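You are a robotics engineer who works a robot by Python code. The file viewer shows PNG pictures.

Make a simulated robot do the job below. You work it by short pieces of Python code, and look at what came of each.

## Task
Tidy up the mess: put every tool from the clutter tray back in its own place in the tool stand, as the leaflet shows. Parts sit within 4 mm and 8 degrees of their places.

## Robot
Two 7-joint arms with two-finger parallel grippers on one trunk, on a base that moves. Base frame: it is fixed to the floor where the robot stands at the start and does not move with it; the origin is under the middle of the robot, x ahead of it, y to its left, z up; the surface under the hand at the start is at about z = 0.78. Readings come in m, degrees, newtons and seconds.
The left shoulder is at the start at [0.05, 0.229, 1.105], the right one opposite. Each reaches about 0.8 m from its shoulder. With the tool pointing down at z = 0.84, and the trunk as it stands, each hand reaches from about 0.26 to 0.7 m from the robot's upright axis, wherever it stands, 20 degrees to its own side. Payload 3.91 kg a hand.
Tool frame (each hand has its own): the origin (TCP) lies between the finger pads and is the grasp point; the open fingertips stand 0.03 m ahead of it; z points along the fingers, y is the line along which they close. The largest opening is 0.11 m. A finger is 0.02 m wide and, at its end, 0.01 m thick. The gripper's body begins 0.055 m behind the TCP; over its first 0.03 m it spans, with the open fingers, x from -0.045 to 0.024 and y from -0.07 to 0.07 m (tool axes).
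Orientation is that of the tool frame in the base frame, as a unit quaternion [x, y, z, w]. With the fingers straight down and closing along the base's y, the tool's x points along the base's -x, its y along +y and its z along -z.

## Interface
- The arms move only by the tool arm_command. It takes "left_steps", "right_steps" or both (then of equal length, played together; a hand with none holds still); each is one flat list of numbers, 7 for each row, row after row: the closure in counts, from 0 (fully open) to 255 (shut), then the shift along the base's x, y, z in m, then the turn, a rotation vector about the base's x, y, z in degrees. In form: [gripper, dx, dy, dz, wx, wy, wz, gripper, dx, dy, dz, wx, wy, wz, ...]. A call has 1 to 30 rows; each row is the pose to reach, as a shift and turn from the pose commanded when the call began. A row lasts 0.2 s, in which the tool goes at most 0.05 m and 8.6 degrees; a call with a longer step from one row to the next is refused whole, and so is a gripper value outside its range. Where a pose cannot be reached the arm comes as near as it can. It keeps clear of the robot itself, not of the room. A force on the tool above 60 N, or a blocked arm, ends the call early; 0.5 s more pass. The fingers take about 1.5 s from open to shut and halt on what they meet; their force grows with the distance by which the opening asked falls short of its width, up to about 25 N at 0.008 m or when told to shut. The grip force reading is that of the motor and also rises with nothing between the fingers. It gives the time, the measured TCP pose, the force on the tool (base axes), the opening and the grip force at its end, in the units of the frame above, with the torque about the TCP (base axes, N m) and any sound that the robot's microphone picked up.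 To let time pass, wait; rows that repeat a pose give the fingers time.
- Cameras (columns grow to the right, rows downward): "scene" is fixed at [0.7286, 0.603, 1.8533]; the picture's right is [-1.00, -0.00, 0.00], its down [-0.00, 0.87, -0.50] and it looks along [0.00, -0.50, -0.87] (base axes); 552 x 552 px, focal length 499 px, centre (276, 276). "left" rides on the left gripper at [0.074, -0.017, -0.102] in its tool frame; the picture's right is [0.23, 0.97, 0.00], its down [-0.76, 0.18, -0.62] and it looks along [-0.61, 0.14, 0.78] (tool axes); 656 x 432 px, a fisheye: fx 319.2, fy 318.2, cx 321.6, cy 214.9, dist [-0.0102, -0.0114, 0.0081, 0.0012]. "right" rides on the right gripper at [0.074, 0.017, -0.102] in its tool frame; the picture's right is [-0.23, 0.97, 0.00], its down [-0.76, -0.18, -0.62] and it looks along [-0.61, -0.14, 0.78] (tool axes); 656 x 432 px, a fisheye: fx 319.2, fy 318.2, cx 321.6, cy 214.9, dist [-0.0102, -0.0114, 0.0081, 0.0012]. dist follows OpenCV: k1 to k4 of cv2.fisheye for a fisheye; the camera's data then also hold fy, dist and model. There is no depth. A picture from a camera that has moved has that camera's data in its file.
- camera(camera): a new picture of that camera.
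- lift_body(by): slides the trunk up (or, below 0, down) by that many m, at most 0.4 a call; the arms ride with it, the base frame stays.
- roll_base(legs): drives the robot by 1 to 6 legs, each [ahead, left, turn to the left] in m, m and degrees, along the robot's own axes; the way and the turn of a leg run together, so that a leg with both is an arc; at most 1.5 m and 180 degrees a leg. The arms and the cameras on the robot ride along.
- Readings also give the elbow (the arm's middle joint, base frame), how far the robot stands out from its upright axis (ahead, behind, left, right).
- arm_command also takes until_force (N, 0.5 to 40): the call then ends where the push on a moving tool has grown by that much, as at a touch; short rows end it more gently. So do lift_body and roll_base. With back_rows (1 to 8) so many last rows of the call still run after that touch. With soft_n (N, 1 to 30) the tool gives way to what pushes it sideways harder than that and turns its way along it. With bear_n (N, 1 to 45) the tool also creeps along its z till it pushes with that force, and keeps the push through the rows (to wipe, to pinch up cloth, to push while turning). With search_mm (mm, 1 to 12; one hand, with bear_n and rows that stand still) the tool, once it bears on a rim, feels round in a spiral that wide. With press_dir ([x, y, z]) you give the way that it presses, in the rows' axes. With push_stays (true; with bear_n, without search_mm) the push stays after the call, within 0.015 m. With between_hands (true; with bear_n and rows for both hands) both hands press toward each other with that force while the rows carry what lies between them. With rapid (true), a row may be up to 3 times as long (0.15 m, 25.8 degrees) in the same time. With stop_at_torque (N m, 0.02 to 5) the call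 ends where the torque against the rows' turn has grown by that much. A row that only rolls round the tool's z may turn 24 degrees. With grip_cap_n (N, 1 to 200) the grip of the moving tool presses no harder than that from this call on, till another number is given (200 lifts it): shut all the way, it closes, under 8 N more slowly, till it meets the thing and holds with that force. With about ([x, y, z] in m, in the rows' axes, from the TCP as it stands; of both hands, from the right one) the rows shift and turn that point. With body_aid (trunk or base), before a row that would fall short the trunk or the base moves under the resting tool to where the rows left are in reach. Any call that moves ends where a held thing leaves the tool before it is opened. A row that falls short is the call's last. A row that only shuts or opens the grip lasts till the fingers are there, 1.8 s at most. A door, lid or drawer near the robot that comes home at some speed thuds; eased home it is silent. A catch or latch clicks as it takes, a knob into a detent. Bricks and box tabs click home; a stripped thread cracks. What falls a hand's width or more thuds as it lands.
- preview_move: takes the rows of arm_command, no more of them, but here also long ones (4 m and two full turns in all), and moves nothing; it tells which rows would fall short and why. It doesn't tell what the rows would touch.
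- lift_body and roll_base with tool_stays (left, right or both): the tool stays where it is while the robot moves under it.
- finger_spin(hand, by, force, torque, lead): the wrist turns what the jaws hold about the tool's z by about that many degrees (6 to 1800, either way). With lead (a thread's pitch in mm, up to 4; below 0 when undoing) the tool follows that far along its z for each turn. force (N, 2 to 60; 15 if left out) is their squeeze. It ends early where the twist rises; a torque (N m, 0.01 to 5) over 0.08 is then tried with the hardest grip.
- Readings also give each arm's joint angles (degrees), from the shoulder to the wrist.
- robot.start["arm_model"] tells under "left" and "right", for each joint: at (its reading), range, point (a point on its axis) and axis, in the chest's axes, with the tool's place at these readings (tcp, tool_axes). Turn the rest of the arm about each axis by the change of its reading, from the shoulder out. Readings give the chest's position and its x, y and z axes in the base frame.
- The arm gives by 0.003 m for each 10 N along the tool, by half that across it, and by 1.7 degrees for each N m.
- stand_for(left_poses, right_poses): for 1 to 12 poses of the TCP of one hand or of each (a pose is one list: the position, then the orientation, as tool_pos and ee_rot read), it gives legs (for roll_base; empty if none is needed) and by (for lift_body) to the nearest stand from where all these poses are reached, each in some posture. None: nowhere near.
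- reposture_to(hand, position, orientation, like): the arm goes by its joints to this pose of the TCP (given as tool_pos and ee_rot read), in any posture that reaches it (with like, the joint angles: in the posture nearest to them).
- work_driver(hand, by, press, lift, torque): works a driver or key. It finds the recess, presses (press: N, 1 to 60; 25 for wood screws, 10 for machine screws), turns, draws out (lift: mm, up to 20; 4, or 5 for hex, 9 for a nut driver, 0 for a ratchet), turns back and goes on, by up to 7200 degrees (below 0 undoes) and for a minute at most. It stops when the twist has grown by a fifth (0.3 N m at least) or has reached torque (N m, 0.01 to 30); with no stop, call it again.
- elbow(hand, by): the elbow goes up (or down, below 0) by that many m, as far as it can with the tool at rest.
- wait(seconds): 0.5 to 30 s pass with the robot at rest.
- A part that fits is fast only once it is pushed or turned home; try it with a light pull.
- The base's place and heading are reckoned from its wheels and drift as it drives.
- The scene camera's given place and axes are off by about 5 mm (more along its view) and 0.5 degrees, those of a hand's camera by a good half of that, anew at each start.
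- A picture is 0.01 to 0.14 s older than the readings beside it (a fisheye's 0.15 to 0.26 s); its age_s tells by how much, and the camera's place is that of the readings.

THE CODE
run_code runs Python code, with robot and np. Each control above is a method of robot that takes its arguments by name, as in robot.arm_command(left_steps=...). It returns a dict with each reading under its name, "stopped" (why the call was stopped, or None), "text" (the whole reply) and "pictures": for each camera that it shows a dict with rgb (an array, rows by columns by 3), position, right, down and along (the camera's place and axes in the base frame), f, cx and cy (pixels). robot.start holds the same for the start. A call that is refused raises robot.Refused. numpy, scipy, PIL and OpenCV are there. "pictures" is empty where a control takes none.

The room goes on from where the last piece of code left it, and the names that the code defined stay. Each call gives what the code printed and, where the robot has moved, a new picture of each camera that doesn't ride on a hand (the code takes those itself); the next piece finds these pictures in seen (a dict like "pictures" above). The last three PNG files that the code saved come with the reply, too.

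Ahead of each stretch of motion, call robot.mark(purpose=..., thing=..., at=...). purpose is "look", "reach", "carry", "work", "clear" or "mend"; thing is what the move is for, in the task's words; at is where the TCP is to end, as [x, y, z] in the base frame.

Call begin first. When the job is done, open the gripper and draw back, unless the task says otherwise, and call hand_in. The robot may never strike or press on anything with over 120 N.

Request:
begin()

```text
The code runs in /workdir/runs/start0.
time_s: 0.0
left_tool_pos: [0.4632, 0.1327, 1.0856]
left_ee_rot: [-0.001, 1.0, 0.001, 0.0]
left_force: [-0.2, 0.6, -0.1]
left_torque: [0.01, 0.0, 0.02]
left_opening: 0.1101
left_grip_force: 0.1
left_joint angles: [109.0, 32.0, -85.3, 90.5, -73.3, 104.3, -118.6]
left_elbow: [0.3097, 0.3756, 1.1974]
right_tool_pos: [0.3669, -0.318, 1.0716]
right_ee_rot: [-0.001, 1.0, 0.0, 0.0]
right_force: [0.0, 0.3, 0.4]
right_torque: [0.0, -0.01, 0.01]
right_opening: 0.1099
right_grip_force: 0.0
right_joint angles: [97.7, 68.5, -67.9, 114.1, 105.7, -115.2, 49.6]
right_elbow: [0.1758, -0.5124, 1.1281]
trunk travel left (down, up): [-0.325, 0.178]
robot x, y, heading: [0.002, -0.001, -0.1]
stands out: [0.51, 0.295, 0.44, 0.578]
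chest position: [-0.0006, -0.0004, 1.1034]
chest axes: [[1.0, 0.0, 0.0], [0.0, 1.0, 0.0], [0.0, 0.0, 1.0]]
at 0 s; pictures: scene
```

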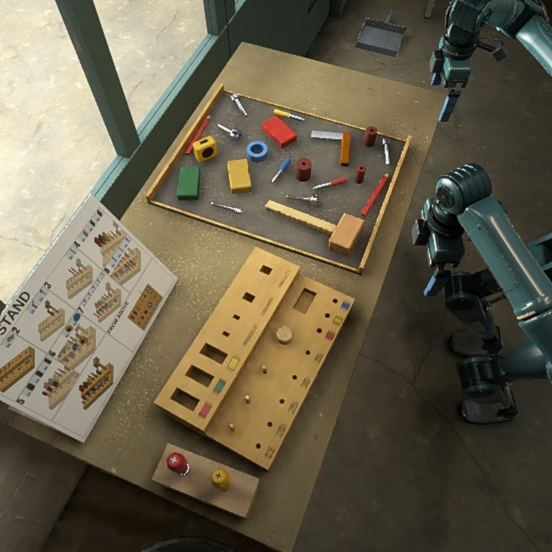

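```python
from PIL import Image
import cv2, os
print(os.getcwd())
print(robot.start.keys())
print(robot.start['arm_model'])
sc=robot.start['pictures']['scene']
print({k:v for k,v in sc.items() if k!='rgb'})
Image.fromarray(sc['rgb']).resize((1656,1656),Image.LANCZOS).save('scene0.png')
L=robot.camera(camera='left'); R=robot.camera(camera='right')
print(L.keys(), {k:v for k,v in L['pictures']['left'].items() if k!='rgb'})
Image.fromarray(L['pictures']['left']['rgb']).resize((1312,864),Image.LANCZOS).save('l0.png')
Image.fromarray(R['pictures']['right']['rgb']).resize((1312,864),Image.LANCZOS).save('r0.png')
```

```text
/workdir/runs/start0
dict_keys(['stopped', 'text', 'time_s', 'left_tool_pos', 'left_ee_rot', 'left_force', 'left_torque', 'left_opening', 'left_grip_force', 'left_joint angles', 'left_elbow', 'right_tool_pos', 'right_ee_rot', 'right_force', 'right_torque', 'right_opening', 'right_grip_force', 'right_joint angles', 'right_elbow', 'trunk travel left (down, up)', 'robot x, y, heading', 'stands out', 'chest position', 'chest axes', 'pictures', 'arm_model'])
{'left': {'at': [109.0, 31.97, -85.25, 90.51, -73.31, 104.33, -118.62], 'range': [[-66.0, 170.0], [-23.0, 147.0], [-147.0, 147.0], [2.0, 144.0], [-164.0, 164.0], [-115.0, 115.0], [-172.0, 172.0]], 'point': [[0.05, 0.1646, 0.0], [0.05, 0.229, 0.0], [0.1246, 0.2782, 0.0257], [0.3081, 0.3762, 0.0906], [0.3688, 0.3051, 0.1199], [0.4637, 0.1317, 0.1705], [0.4637, 0.1317, 0.1155]], 'axis': [[0.0, -1.0, 0.0], [-0.3255, 0.0, 0.9455], [-0.8021, -0.5295, -0.2761], [0.3659, -0.0702, -0.928], [-0.4648, 0.8501, -0.2476], [0.8774, 0.4798, 0.0002], [-0.0002, -0.0001, 1.0]], 'slides': [False, False, False, False, False, False, False], 'tcp': [0.4637, 0.1317, -0.0195], 'tool_axes': [[-1.0, -0.0009, -0.0002], [-0.0009, 1.0,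 0.0001], [0.0002, 0.0001, -1.0]]}, 'right': {'at': [97.7, 68.54, -67.92, 114.11, 105.67, -115.16, 49.63], 'range': [[-66.0, 170.0], [-23.0, 147.0], [-147.0, 147.0], [2.0, 144.0], [-164.0, 164.0], [-115.0, 115.0], [-172.0, 172.0]], 'point': [[0.05, -0.1646, 0.0], [0.05, -0.229, 0.0], [0.0837, -0.3155, 0.0046], [0.1785, -0.5107, 0.025], [0.2479, -0.4587, 0.0707], [0.3675, -0.318, 0.1575], [0.3675, -0.318, 0.1025]], 'axis': [[0.0, -1.0, 0.0], [0.134, 0.0, -0.991], [0.3626, -0.9306, 0.049], [-0.4709, -0.1376, 0.8714], [0.5859, 0.6897, 0.4255], [0.7622, -0.6474, -0.0003], [0.0, 0.0004, -1.0]], 'slides': [False, False, False, False, False, False, False], 'tcp': [0.3675, -0.318, -0.0325], 'tool_axes': [[-1.0, -0.0004, 0.0], [-0.0004, 1.0, 0.0004], [0.0, 0.0004, -1.0]]}}
{'position': array([0.7286, 0.603 , 1.8533]), 'right': array([-1.    , -0.0047,  0.    ]), 'down': array([-0.004 ,  0.8669, -0.4984]), 'along': array([ 0.0023, -0.4984, -0.8669]), 'f': 499.0, 'cx': 276.0, 'cy': 276.0, 'age_s': 0.057}
dict_keys(['stopped', 'text', 'taken', 'pictures']) {'position': array([0.39  , 0.1146, 1.1884]), 'right': array([-2.273e-01,  9.738e-01,  7.000e-04]), 'down': array([0.7624, 0.1774, 0.6224]), 'along': array([ 0.6059,  0.142 , -0.7827]), 'f': 319.2, 'cx': 321.6, 'cy': 214.9, 'fy': 318.2, 'dist': array([-0.0102, -0.0114,  0.0081,  0.0012]), 'model': 'fisheye', 'age_s': 0.187}
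at 0 s; pictures: scene0.png, l0.png, r0.png
```

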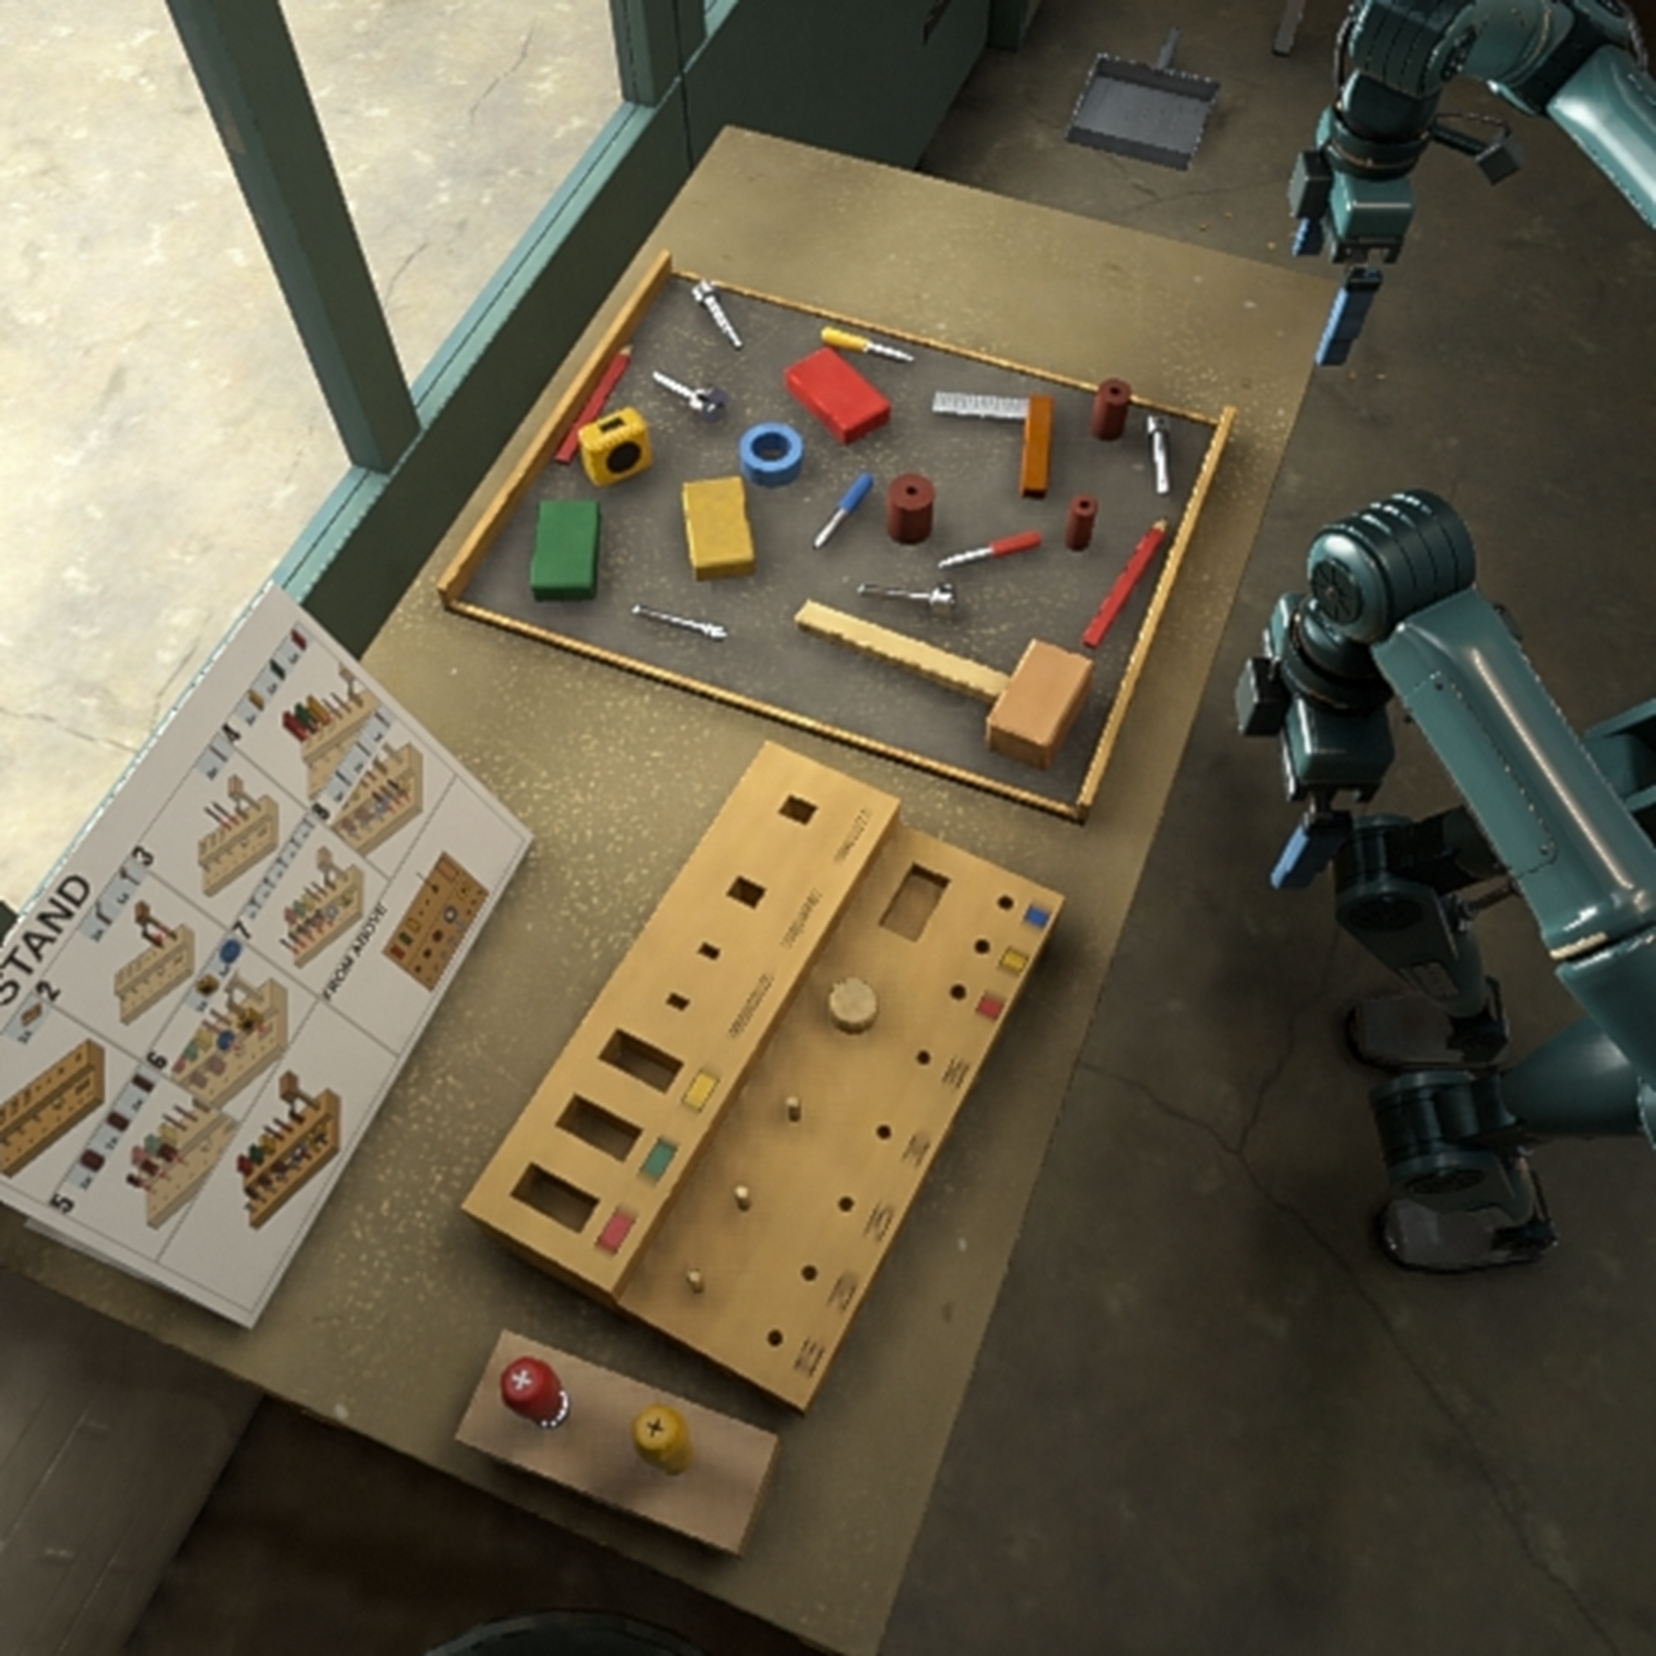

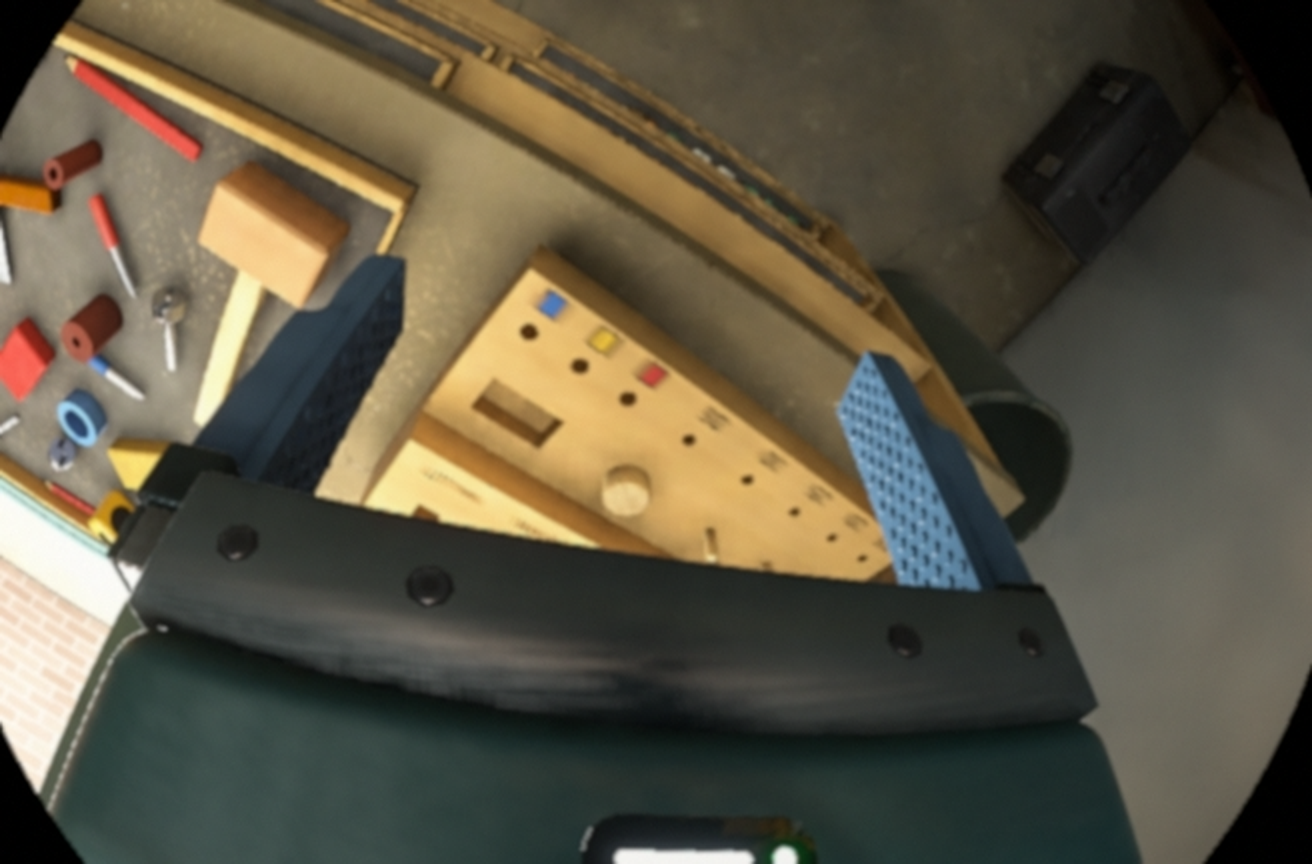

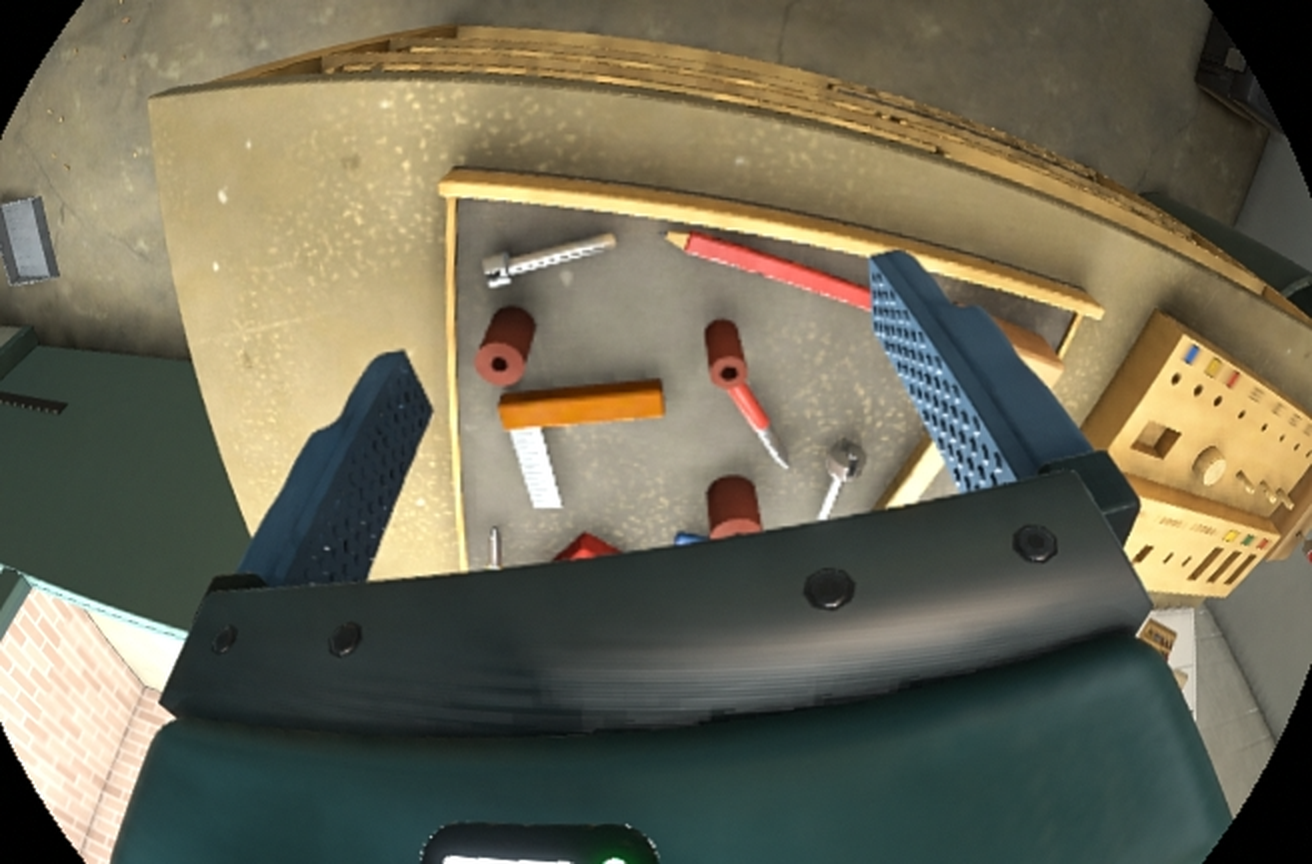

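```python
import time
t=time.time()
ims=[robot.camera(camera='scene')['pictures']['scene']['rgb'].astype(np.float32) for i in range(12)]
print(time.time()-t, np.std(ims,axis=0).mean())
S0=np.mean(ims,axis=0)
def sv(a,name,scale=1):
    a=np.clip(a,0,255).astype(np.uint8)
    if scale!=1: a=cv2.resize(a,None,fx=scale,fy=scale,interpolation=cv2.INTER_CUBIC)
    Image.fromarray(a).save(name)
src=np.float32([[272/3,585/3],[530/3,835/3],[252/3,1325/3],[-130/3,1110/3]])
dst=np.float32([[1500,50],[1500,1050],[50,1050],[50,50]])
H=cv2.getPerspectiveTransform(src,dst)
sv(cv2.warpPerspective(S0,H,(1550,1100),flags=cv2.INTER_CUBIC),'leaf.png')
sv(S0[70:290,135:425],'tray.png',5)
sv(S0[235:480,140:370],'stand.png',5)
```

```text
7.482673168182373 0.7160808
at 0 s; pictures: leaf.png, tray.png, stand.png
```

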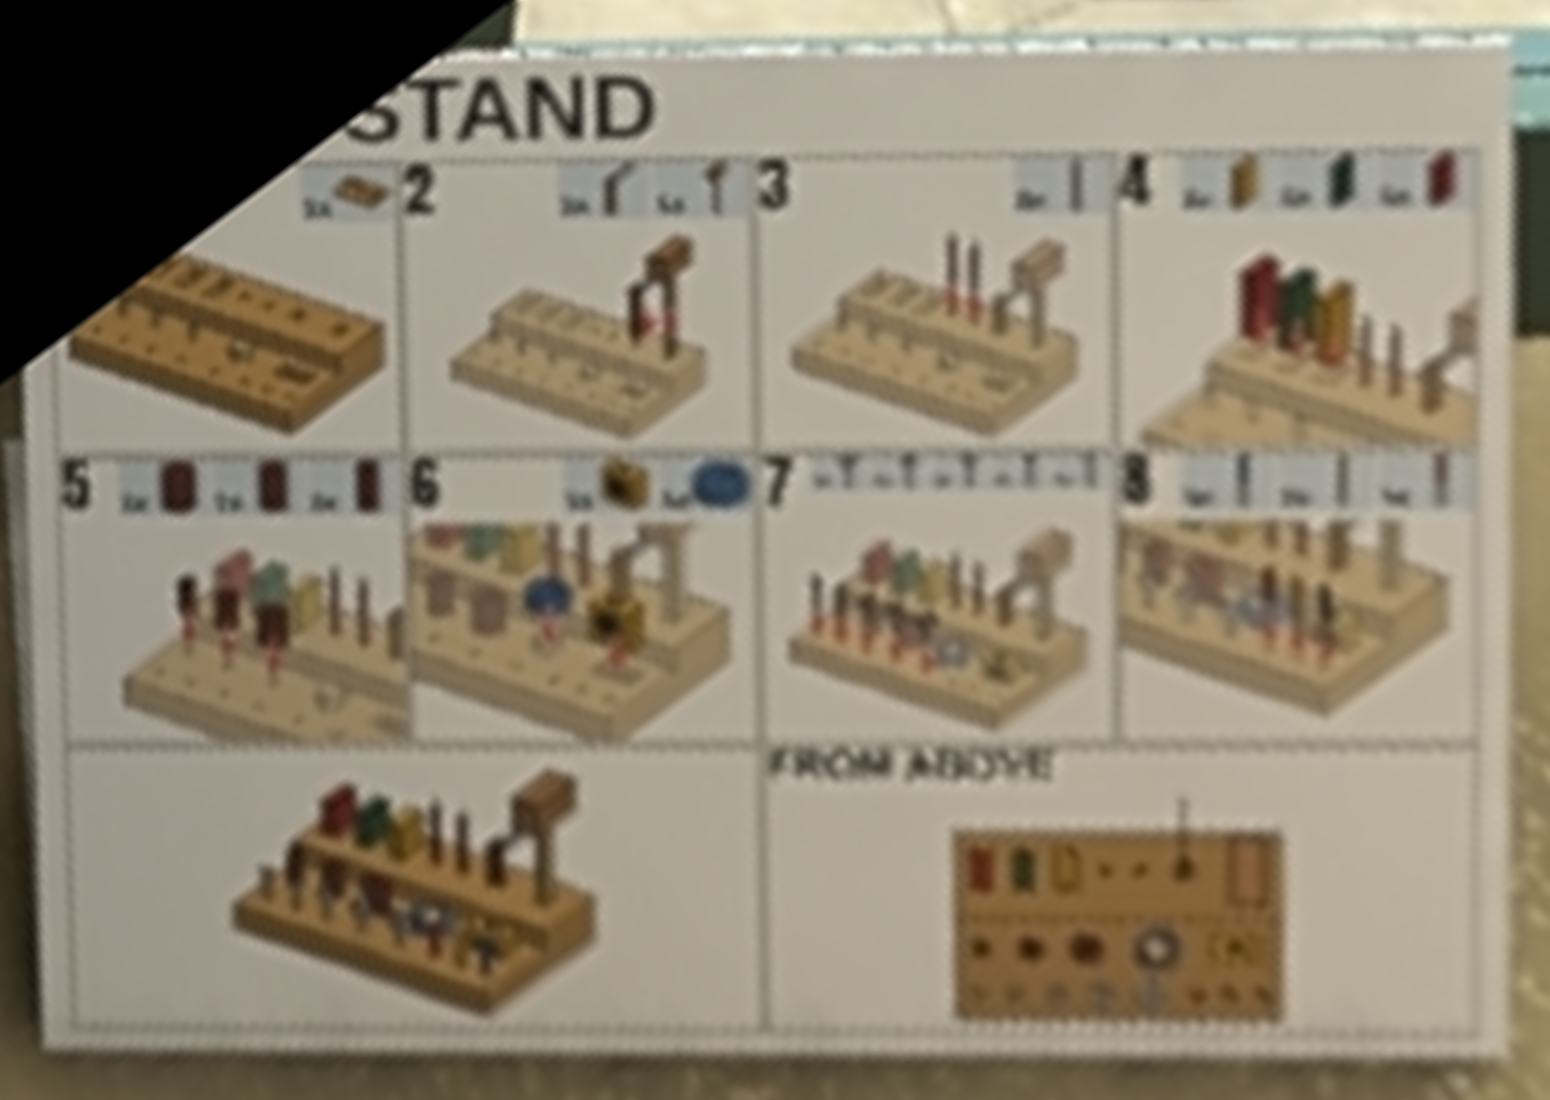

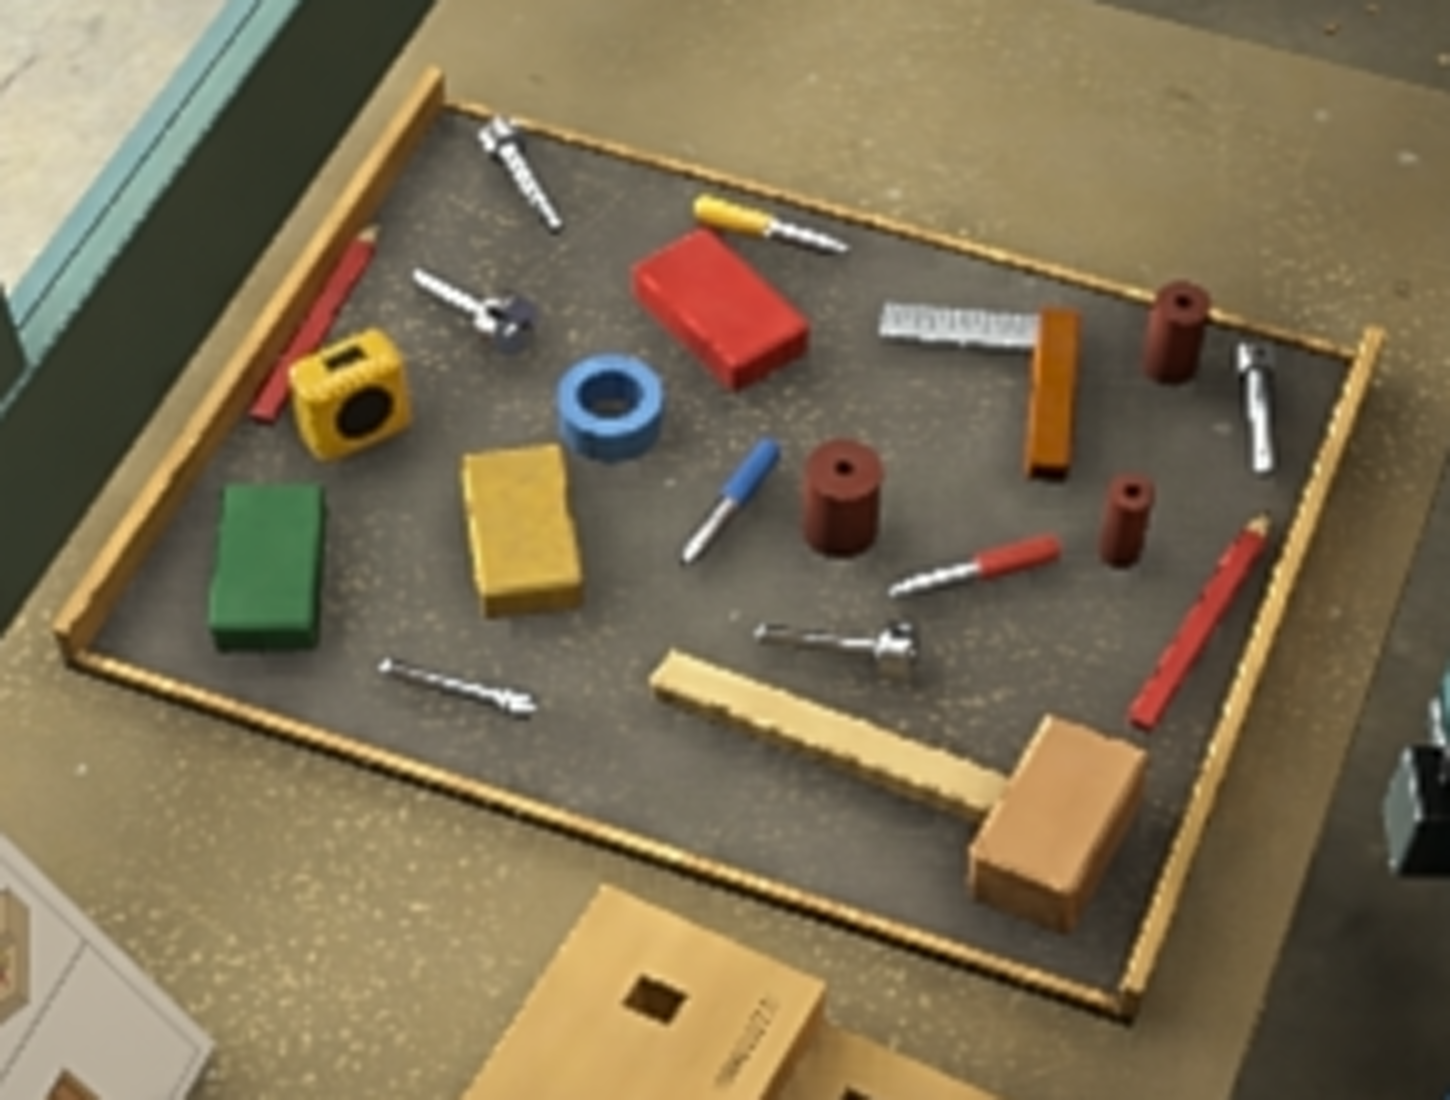

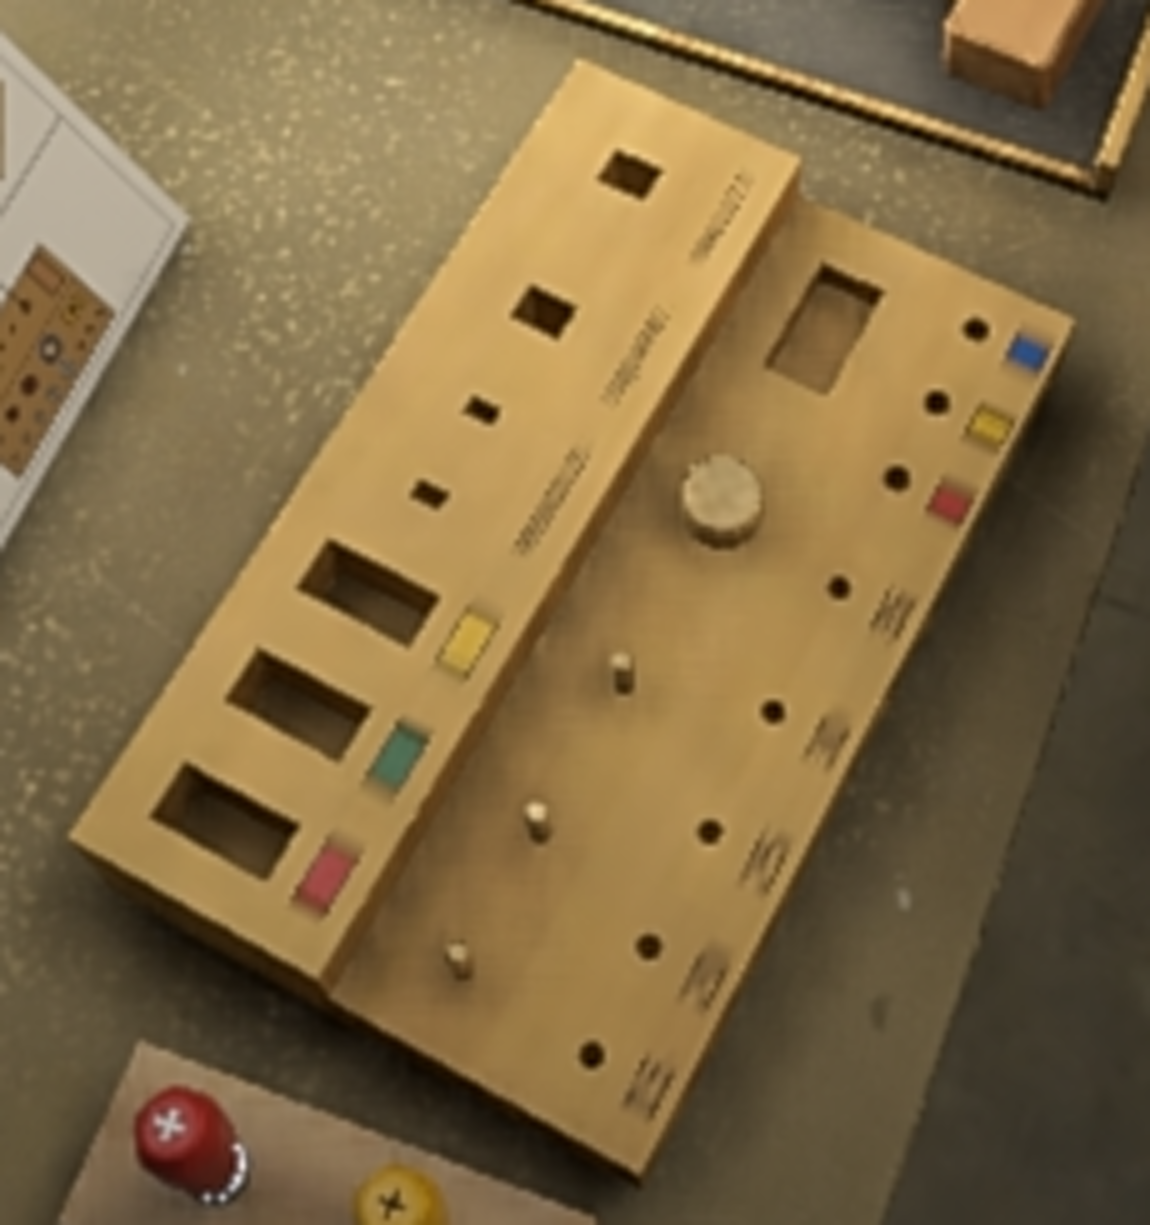

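```python
lib = r'''
import numpy as np, cv2, pickle, time
from PIL import Image
from scipy.spatial.transform import Rotation as Rot
from scipy.optimize import least_squares
np.set_printoptions(precision=4, suppress=True, linewidth=160)
def sv(a,name,scale=1):
    a=np.clip(a,0,255).astype(np.uint8)
    if scale!=1: a=cv2.resize(a,None,fx=scale,fy=scale,interpolation=cv2.INTER_CUBIC)
    Image.fromarray(a).save(name)
def unit(v):
    v=np.asarray(v,float); return v/np.linalg.norm(v,axis=-1,keepdims=True)
def camR(c):
    M=np.array([c['right'],c['down'],c['along']],float).T
    u,s,vt=np.linalg.svd(M); return u@vt
def proj(c,P):
    P=np.asarray(P,float); q=(P-c['position'])@camR(c)
    if c.get('model')=='fisheye':
        r=np.hypot(q[...,0],q[...,1]); th=np.arctan2(r,q[...,2]); k=c['dist']
        td=th*(1+k[0]*th**2+k[1]*th**4+k[2]*th**6+k[3]*th**8); s=td/np.maximum(r,1e-12)
        return np.stack([c['f']*q[...,0]*s+c['cx'],c['fy']*q[...,1]*s+c['cy']],-1)
    return np.stack([c['f']*q[...,0]/q[...,2]+c['cx'],c['f']*q[...,1]/q[...,2]+c['cy']],-1)
def ray(c,uv):
    uv=np.asarray(uv,float)
    if c.get('model')=='fisheye':
        x=(uv[...,0]-c['cx'])/c['f']; y=(uv[...,1]-c['cy'])/c['fy']; td=np.hypot(x,y); th=td.copy(); k=c['dist']
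        for i in range(12): th=td/(1+k[0]*th**2+k[1]*th**4+k[2]*th**6+k[3]*th**8)
        s=np.sin(th)/np.maximum(td,1e-12); d=np.stack([x*s,y*s,np.cos(th)],-1)
    else:
        d=unit(np.stack([(uv[...,0]-c['cx'])/c['f'],(uv[...,1]-c['cy'])/c['f'],np.ones(uv.shape[:-1])],-1))
    return d@camR(c).T
def onz(c,uv,z):
    d=ray(c,uv); t=(z-c['position'][2])/d[...,2]; return c['position']+d*t[...,None]
def tri(obs):
    A=np.zeros((3,3));b=np.zeros(3)
    for c,uv in obs:
        d=ray(c,uv); M=np.eye(3)-np.outer(d,d); A+=M; b+=M@c['position']
    P=np.linalg.solve(A,b)
    return P,[np.round(proj(c,P)-np.asarray(uv),1) for c,uv in obs]
def sample(c,P,img=None):
    uv=proj(c,P).astype(np.float32)
    return cv2.remap(np.asarray(c['rgb'] if img is None else img,np.float32),uv[...,0]-0.5,uv[...,1]-0.5,cv2.INTER_CUBIC)
def ortho(c,cen,size,z,res=0.0005,yaw=0,grid=0.01,lab=5):
    # picture: up = +a (yaw direction), left = +b ; centre cen
    w=int(size[1]/res); h=int(size[0]/res)
    a=np.array([np.cos(np.radians(yaw)),np.sin(np.radians(yaw)),0]); b=np.array([-a[1],a[0],0])
    jj,ii=np.meshgrid(np.arange(w)+.5,np.arange(h)+.5)
    P=np.array([cen[0],cen[1],z])+(h/2-ii)[...,None]*res*a+(w/2-jj)[...,None]*res*b
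    im=np.clip(sample(c,P),0,255).astype(np.uint8).copy()
    def to3(u,v): return np.array([cen[0],cen[1],z])+(h/2-v)*res*a+(w/2-u)*res*b
    return im,to3
'''
open('lib.py','w').write(lib); exec(lib)
def snap(name,n=1):
    cs=[robot.camera(camera=name)['pictures'][name] for i in range(n)]
    c=dict(cs[-1]); c['rgb']=np.mean([x['rgb'].astype(np.float32) for x in cs],axis=0); return c
SC0=dict(sc); SC0['rgb']=S0
L0=snap('left',4); R0=snap('right',4)
im,to3=ortho(SC0,(0.65,0.05),(1.0,1.6),0.78,res=0.001)
for x in np.arange(0.2,1.15,0.1):
    v=int(500-(x-0.65)/0.001); cv2.line(im,(0,v),(1600,v),(0,255,255),1); cv2.putText(im,'%.1f'%x,(5,v-3),0,0.6,(0,255,255),2)
for y in np.arange(-0.7,0.85,0.1):
    u=int(800-(y-0.05)/0.001); cv2.line(im,(u,0),(u,1000),(0,255,255),1); cv2.putText(im,'%.1f'%y,(u+3,20),0,0.6,(0,255,255),2)
sv(im,'top.png')
# triangulate some points
def s3(u,v,x0=140,y0=235,s=5): return (x0+u/s,y0+v/s)
for n,a,b in [('blue hole',s3(976,329),(528/2,332/2)),('yel hole',s3(937,403),(580/2,366/2)),('red hole',s3(897,478),(628/2,399/2)),('b5',s3(839,588),(689/2,440/2)),('b4',s3(773,712),(747/2,480/2)),('b3',s3(709,832),(794/2,512/2)),('b2',s3(649,947),(832/2,538/2)),('b1',s3(592,1055),(862/2,558/2))]:
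    print(n,tri([(SC0,a),(L0,b)]))
for n,a,b in [('drum m',s3(1183,301,135,70),(499/2,364/2)),('drum s',s3(1132,491,135,70),(730/2,373/2)),('pencil tip',s3(1266,514,135,70),(665/2,234/2)),('red tip',s3(890,594,135,70),(787/2,468/2)),('blade',s3(881,334,135,70),(562/2,507/2))]:
    print(n,tri([(SC0,a),(R0,b)]))
```

```text
blue hole (array([0.5965, 0.0885, 0.8453]), [array([0.2, 0.3]), array([-0.6,  0.3])])
yel hole (array([0.6156, 0.1249, 0.8436]), [array([0.2, 0.4]), array([-0.7,  0.3])])
red hole (array([0.6348, 0.1608, 0.8429]), [array([0.2, 0.3]), array([-0.6,  0.3])])
b5 (array([0.6616, 0.211 , 0.8403]), [array([0.2, 0.2]), array([-0.4,  0.2])])
b4 (array([0.6909, 0.2654, 0.8384]), [array([0.1, 0.2]), array([-0.2,  0.1])])
b3 (array([0.7177, 0.3159, 0.8369]), [array([0.2, 0.2]), array([-0.3,  0.1])])
b2 (array([0.7418, 0.3624, 0.8363]), [array([0.2, 0.2]), array([-0.2,  0.1])])
b1 (array([0.7637, 0.4042, 0.835 ]), [array([0.2, 0.3]), array([-0.3,  0.2])])
drum m (array([ 0.4699, -0.4293,  0.8627]), [array([0.2, 0.3]), array([-0.5,  0.7])])
drum s (array([ 0.5089, -0.2968,  0.8587]), [array([-0.1, -0.2]), array([ 0.2, -0.4])])
pencil tip (array([ 0.429 , -0.3179,  0.8181]), [array([-0.3, -0.3]), array([ 0.4, -0.9])])
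red tip (array([ 0.6348, -0.2647,  0.8148]), [array([-0.3, -0.5]), array([ 0.5, -0.9])])
blade (array([ 0.633 , -0.4463,  0.8205]), [array([0.1, 0.4]), array([-0.4,  0.6])])
at 0 s; pictures: top.png
```

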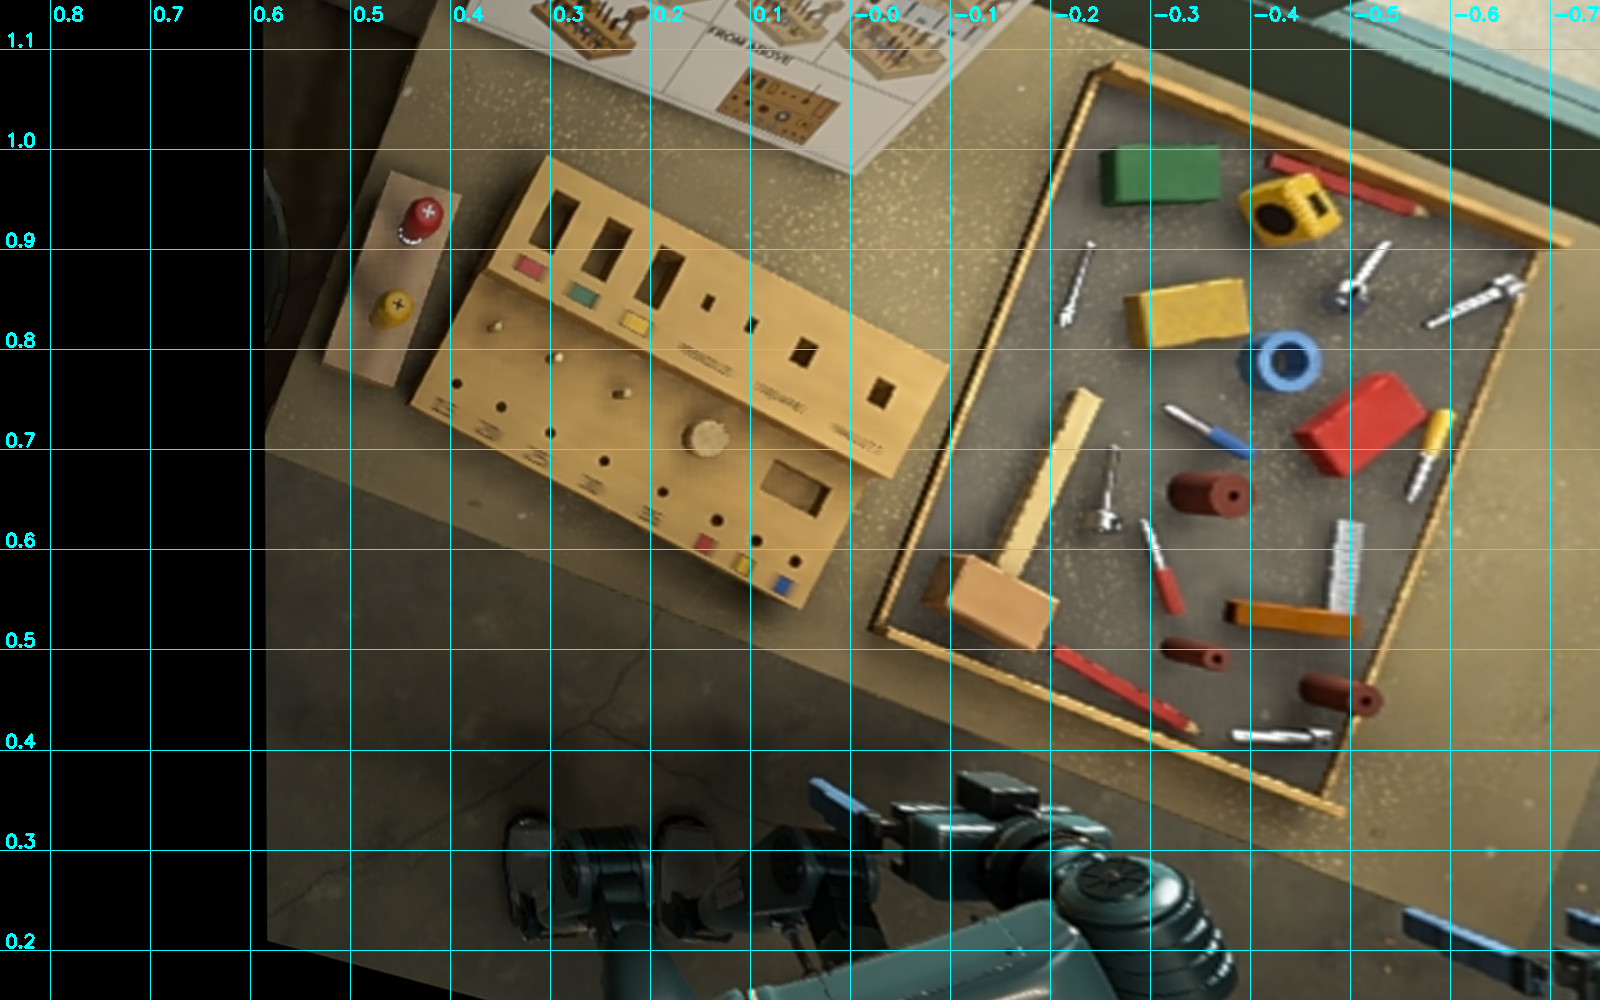

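```python
for n,uv,z in [('toeR',(449,343),0.03),('toeL',(459,410),0.03),('kneeR',(446,298),0.4),('kneeL',(459,375),0.4),('kneeR.3',(446,298),0.3),('kneeR.5',(446,298),0.5),('heelL',(518,413),0.03),('tab1',(1328/3,288/3),0.8),('tab2',(880/3,1650/3),0.8),('tab3',(725/3,127/3),0.8)]:
    print(n,onz(SC0,uv,z))
print(tri([(SC0,(1328/3,288/3)),(R0,(149/2,98/2))]))
print(tri([(SC0,(880/3,1654/3)),(L0,(1023/2,497/2))]))
g=lambda a,p=0.6:255*(a/255)**p
sv(g(S0[0:552,380:552]),'rob.png',3)
sv(g(L0['rgb'][0:290,100:560],0.9),'l0.png',3)
sv(g(R0['rgb'][0:290,60:656],1),'r0.png',2.7)
kin=r'''
AM=robot.start['arm_model']
def fk(hand,q,full=False):
    m=AM[hand]; R=np.eye(3); t=np.zeros(3); pts=[]; axs=[]
    for i in range(7):
        p=R@np.array(m['point'][i])+t; a=R@unit(m['axis'][i]); pts.append(p); axs.append(a)
        Ri=Rot.from_rotvec(a*np.radians(q[i]-m['at'][i])).as_matrix()
        R=Ri@R; t=Ri@(t-p)+p
    P=R@np.array(m['tcp'])+t; Rt=R@np.array(m['tool_axes']).T
    if full: return P,Rt,np.array(pts),np.array(axs)
    return P,Rt
'''
exec(kin)
for h in ['left','right']:
    for q in ([0,0,0,0,0,0,0],[0,0,0,90,0,0,0]):
        P,Rt,pts,axs=fk(h,q,True); print(h,q,P,'\n',Rt,'\n',np.c_[pts,axs])
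```

```text
toeR [ 0.0552 -0.146   0.03  ]
toeL [0.0627 0.116  0.03  ]
kneeR [ 0.1751 -0.152   0.4   ]
kneeL [0.1791 0.1093 0.4   ]
kneeR.3 [ 0.137  -0.2039  0.3   ]
kneeR.5 [ 0.2132 -0.1     0.5   ]
heelL [-0.1501  0.1259  0.03  ]
tab1 [ 0.2224 -0.6427  0.8   ]
tab2 [0.6966 0.5822 0.8   ]
tab3 [ 0.85 -0.9   0.8 ]
(array([ 0.2266, -0.6259,  0.8114]), [array([0.6, 0.8]), array([-0.9,  2. ])])
(array([0.6967, 0.5839, 0.7889]), [array([-0.2, -0.1]), array([ 0.2, -0.1])])
left [0, 0, 0, 0, 0, 0, 0] [ 0.0499  0.2289 -0.7999] 
 [[-1.      0.      0.    ]
 [ 0.      1.      0.0001]
 [-0.      0.0001 -1.    ]] 
 [[ 0.05    0.1646  0.      0.     -1.      0.    ]
 [ 0.05    0.229   0.      1.      0.     -0.0001]
 [ 0.05    0.229  -0.093   0.0001 -0.      1.    ]
 [ 0.07    0.229  -0.31   -0.     -1.     -0.0001]
 [ 0.05    0.229  -0.4059  0.     -0.0002  1.    ]
 [ 0.0499  0.2289 -0.6099 -0.     -1.     -0.0001]
 [ 0.0499  0.2289 -0.6649 -0.     -0.0001  1.    ]]
left [0, 0, 0, 90, 0, 0, 0] [ 0.5599  0.2289 -0.3301] 
 [[ 0.      0.      1.    ]
 [ 0.0002  1.     -0.    ]
 [-1.      0.0002  0.    ]] 
 [[ 0.05    0.1646  0.      0.     -1.      0.    ]
 [ 0.05    0.229   0.      1.      0.     -0.0001]
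 [ 0.05    0.229  -0.093   0.0001 -0.      1.    ]
 [ 0.07    0.229  -0.31   -0.     -1.     -0.0001]
 [ 0.1659  0.2289 -0.33   -1.     -0.      0.    ]
 [ 0.3699  0.2289 -0.3301 -0.     -1.     -0.0002]
 [ 0.4249  0.2289 -0.3301 -1.      0.     -0.    ]]
right [0, 0, 0, 0, 0, 0, 0] [ 0.0501 -0.2291 -0.8   ] 
 [[-1.      0.0001 -0.    ]
 [ 0.0001  1.     -0.    ]
 [ 0.     -0.     -1.    ]] 
 [[ 0.05   -0.1646  0.      0.     -1.      0.    ]
 [ 0.05   -0.229   0.     -1.      0.     -0.    ]
 [ 0.05   -0.229  -0.0929 -0.      0.0001 -1.    ]
 [ 0.0701 -0.229  -0.31   -0.0001 -1.     -0.0001]
 [ 0.0501 -0.229  -0.406   0.0001  0.0001 -1.    ]
 [ 0.0501 -0.229  -0.61   -0.0001 -1.     -0.    ]
 [ 0.0501 -0.229  -0.665  -0.     -0.     -1.    ]]
right [0, 0, 0, 90, 0, 0, 0] [ 0.5601 -0.2291 -0.33  ] 
 [[-0.      0.0002  1.    ]
 [ 0.0001  1.     -0.0002]
 [-1.      0.0001 -0.    ]] 
 [[ 0.05   -0.1646  0.      0.     -1.      0.    ]
 [ 0.05   -0.229   0.     -1.      0.     -0.    ]
 [ 0.05   -0.229  -0.0929 -0.      0.0001 -1.    ]
 [ 0.0701 -0.229  -0.31   -0.0001 -1.     -0.0001]
 [ 0.166  -0.229  -0.3299  1.     -0.0001  0.0001]
 [ 0.3701 -0.229  -0.33   -0.0001 -1.     -0.0001]
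 [ 0.4251 -0.2291 -0.33    1.     -0.0002 -0.    ]]
at 0 s; pictures: rob.png, l0.png, r0.png
```

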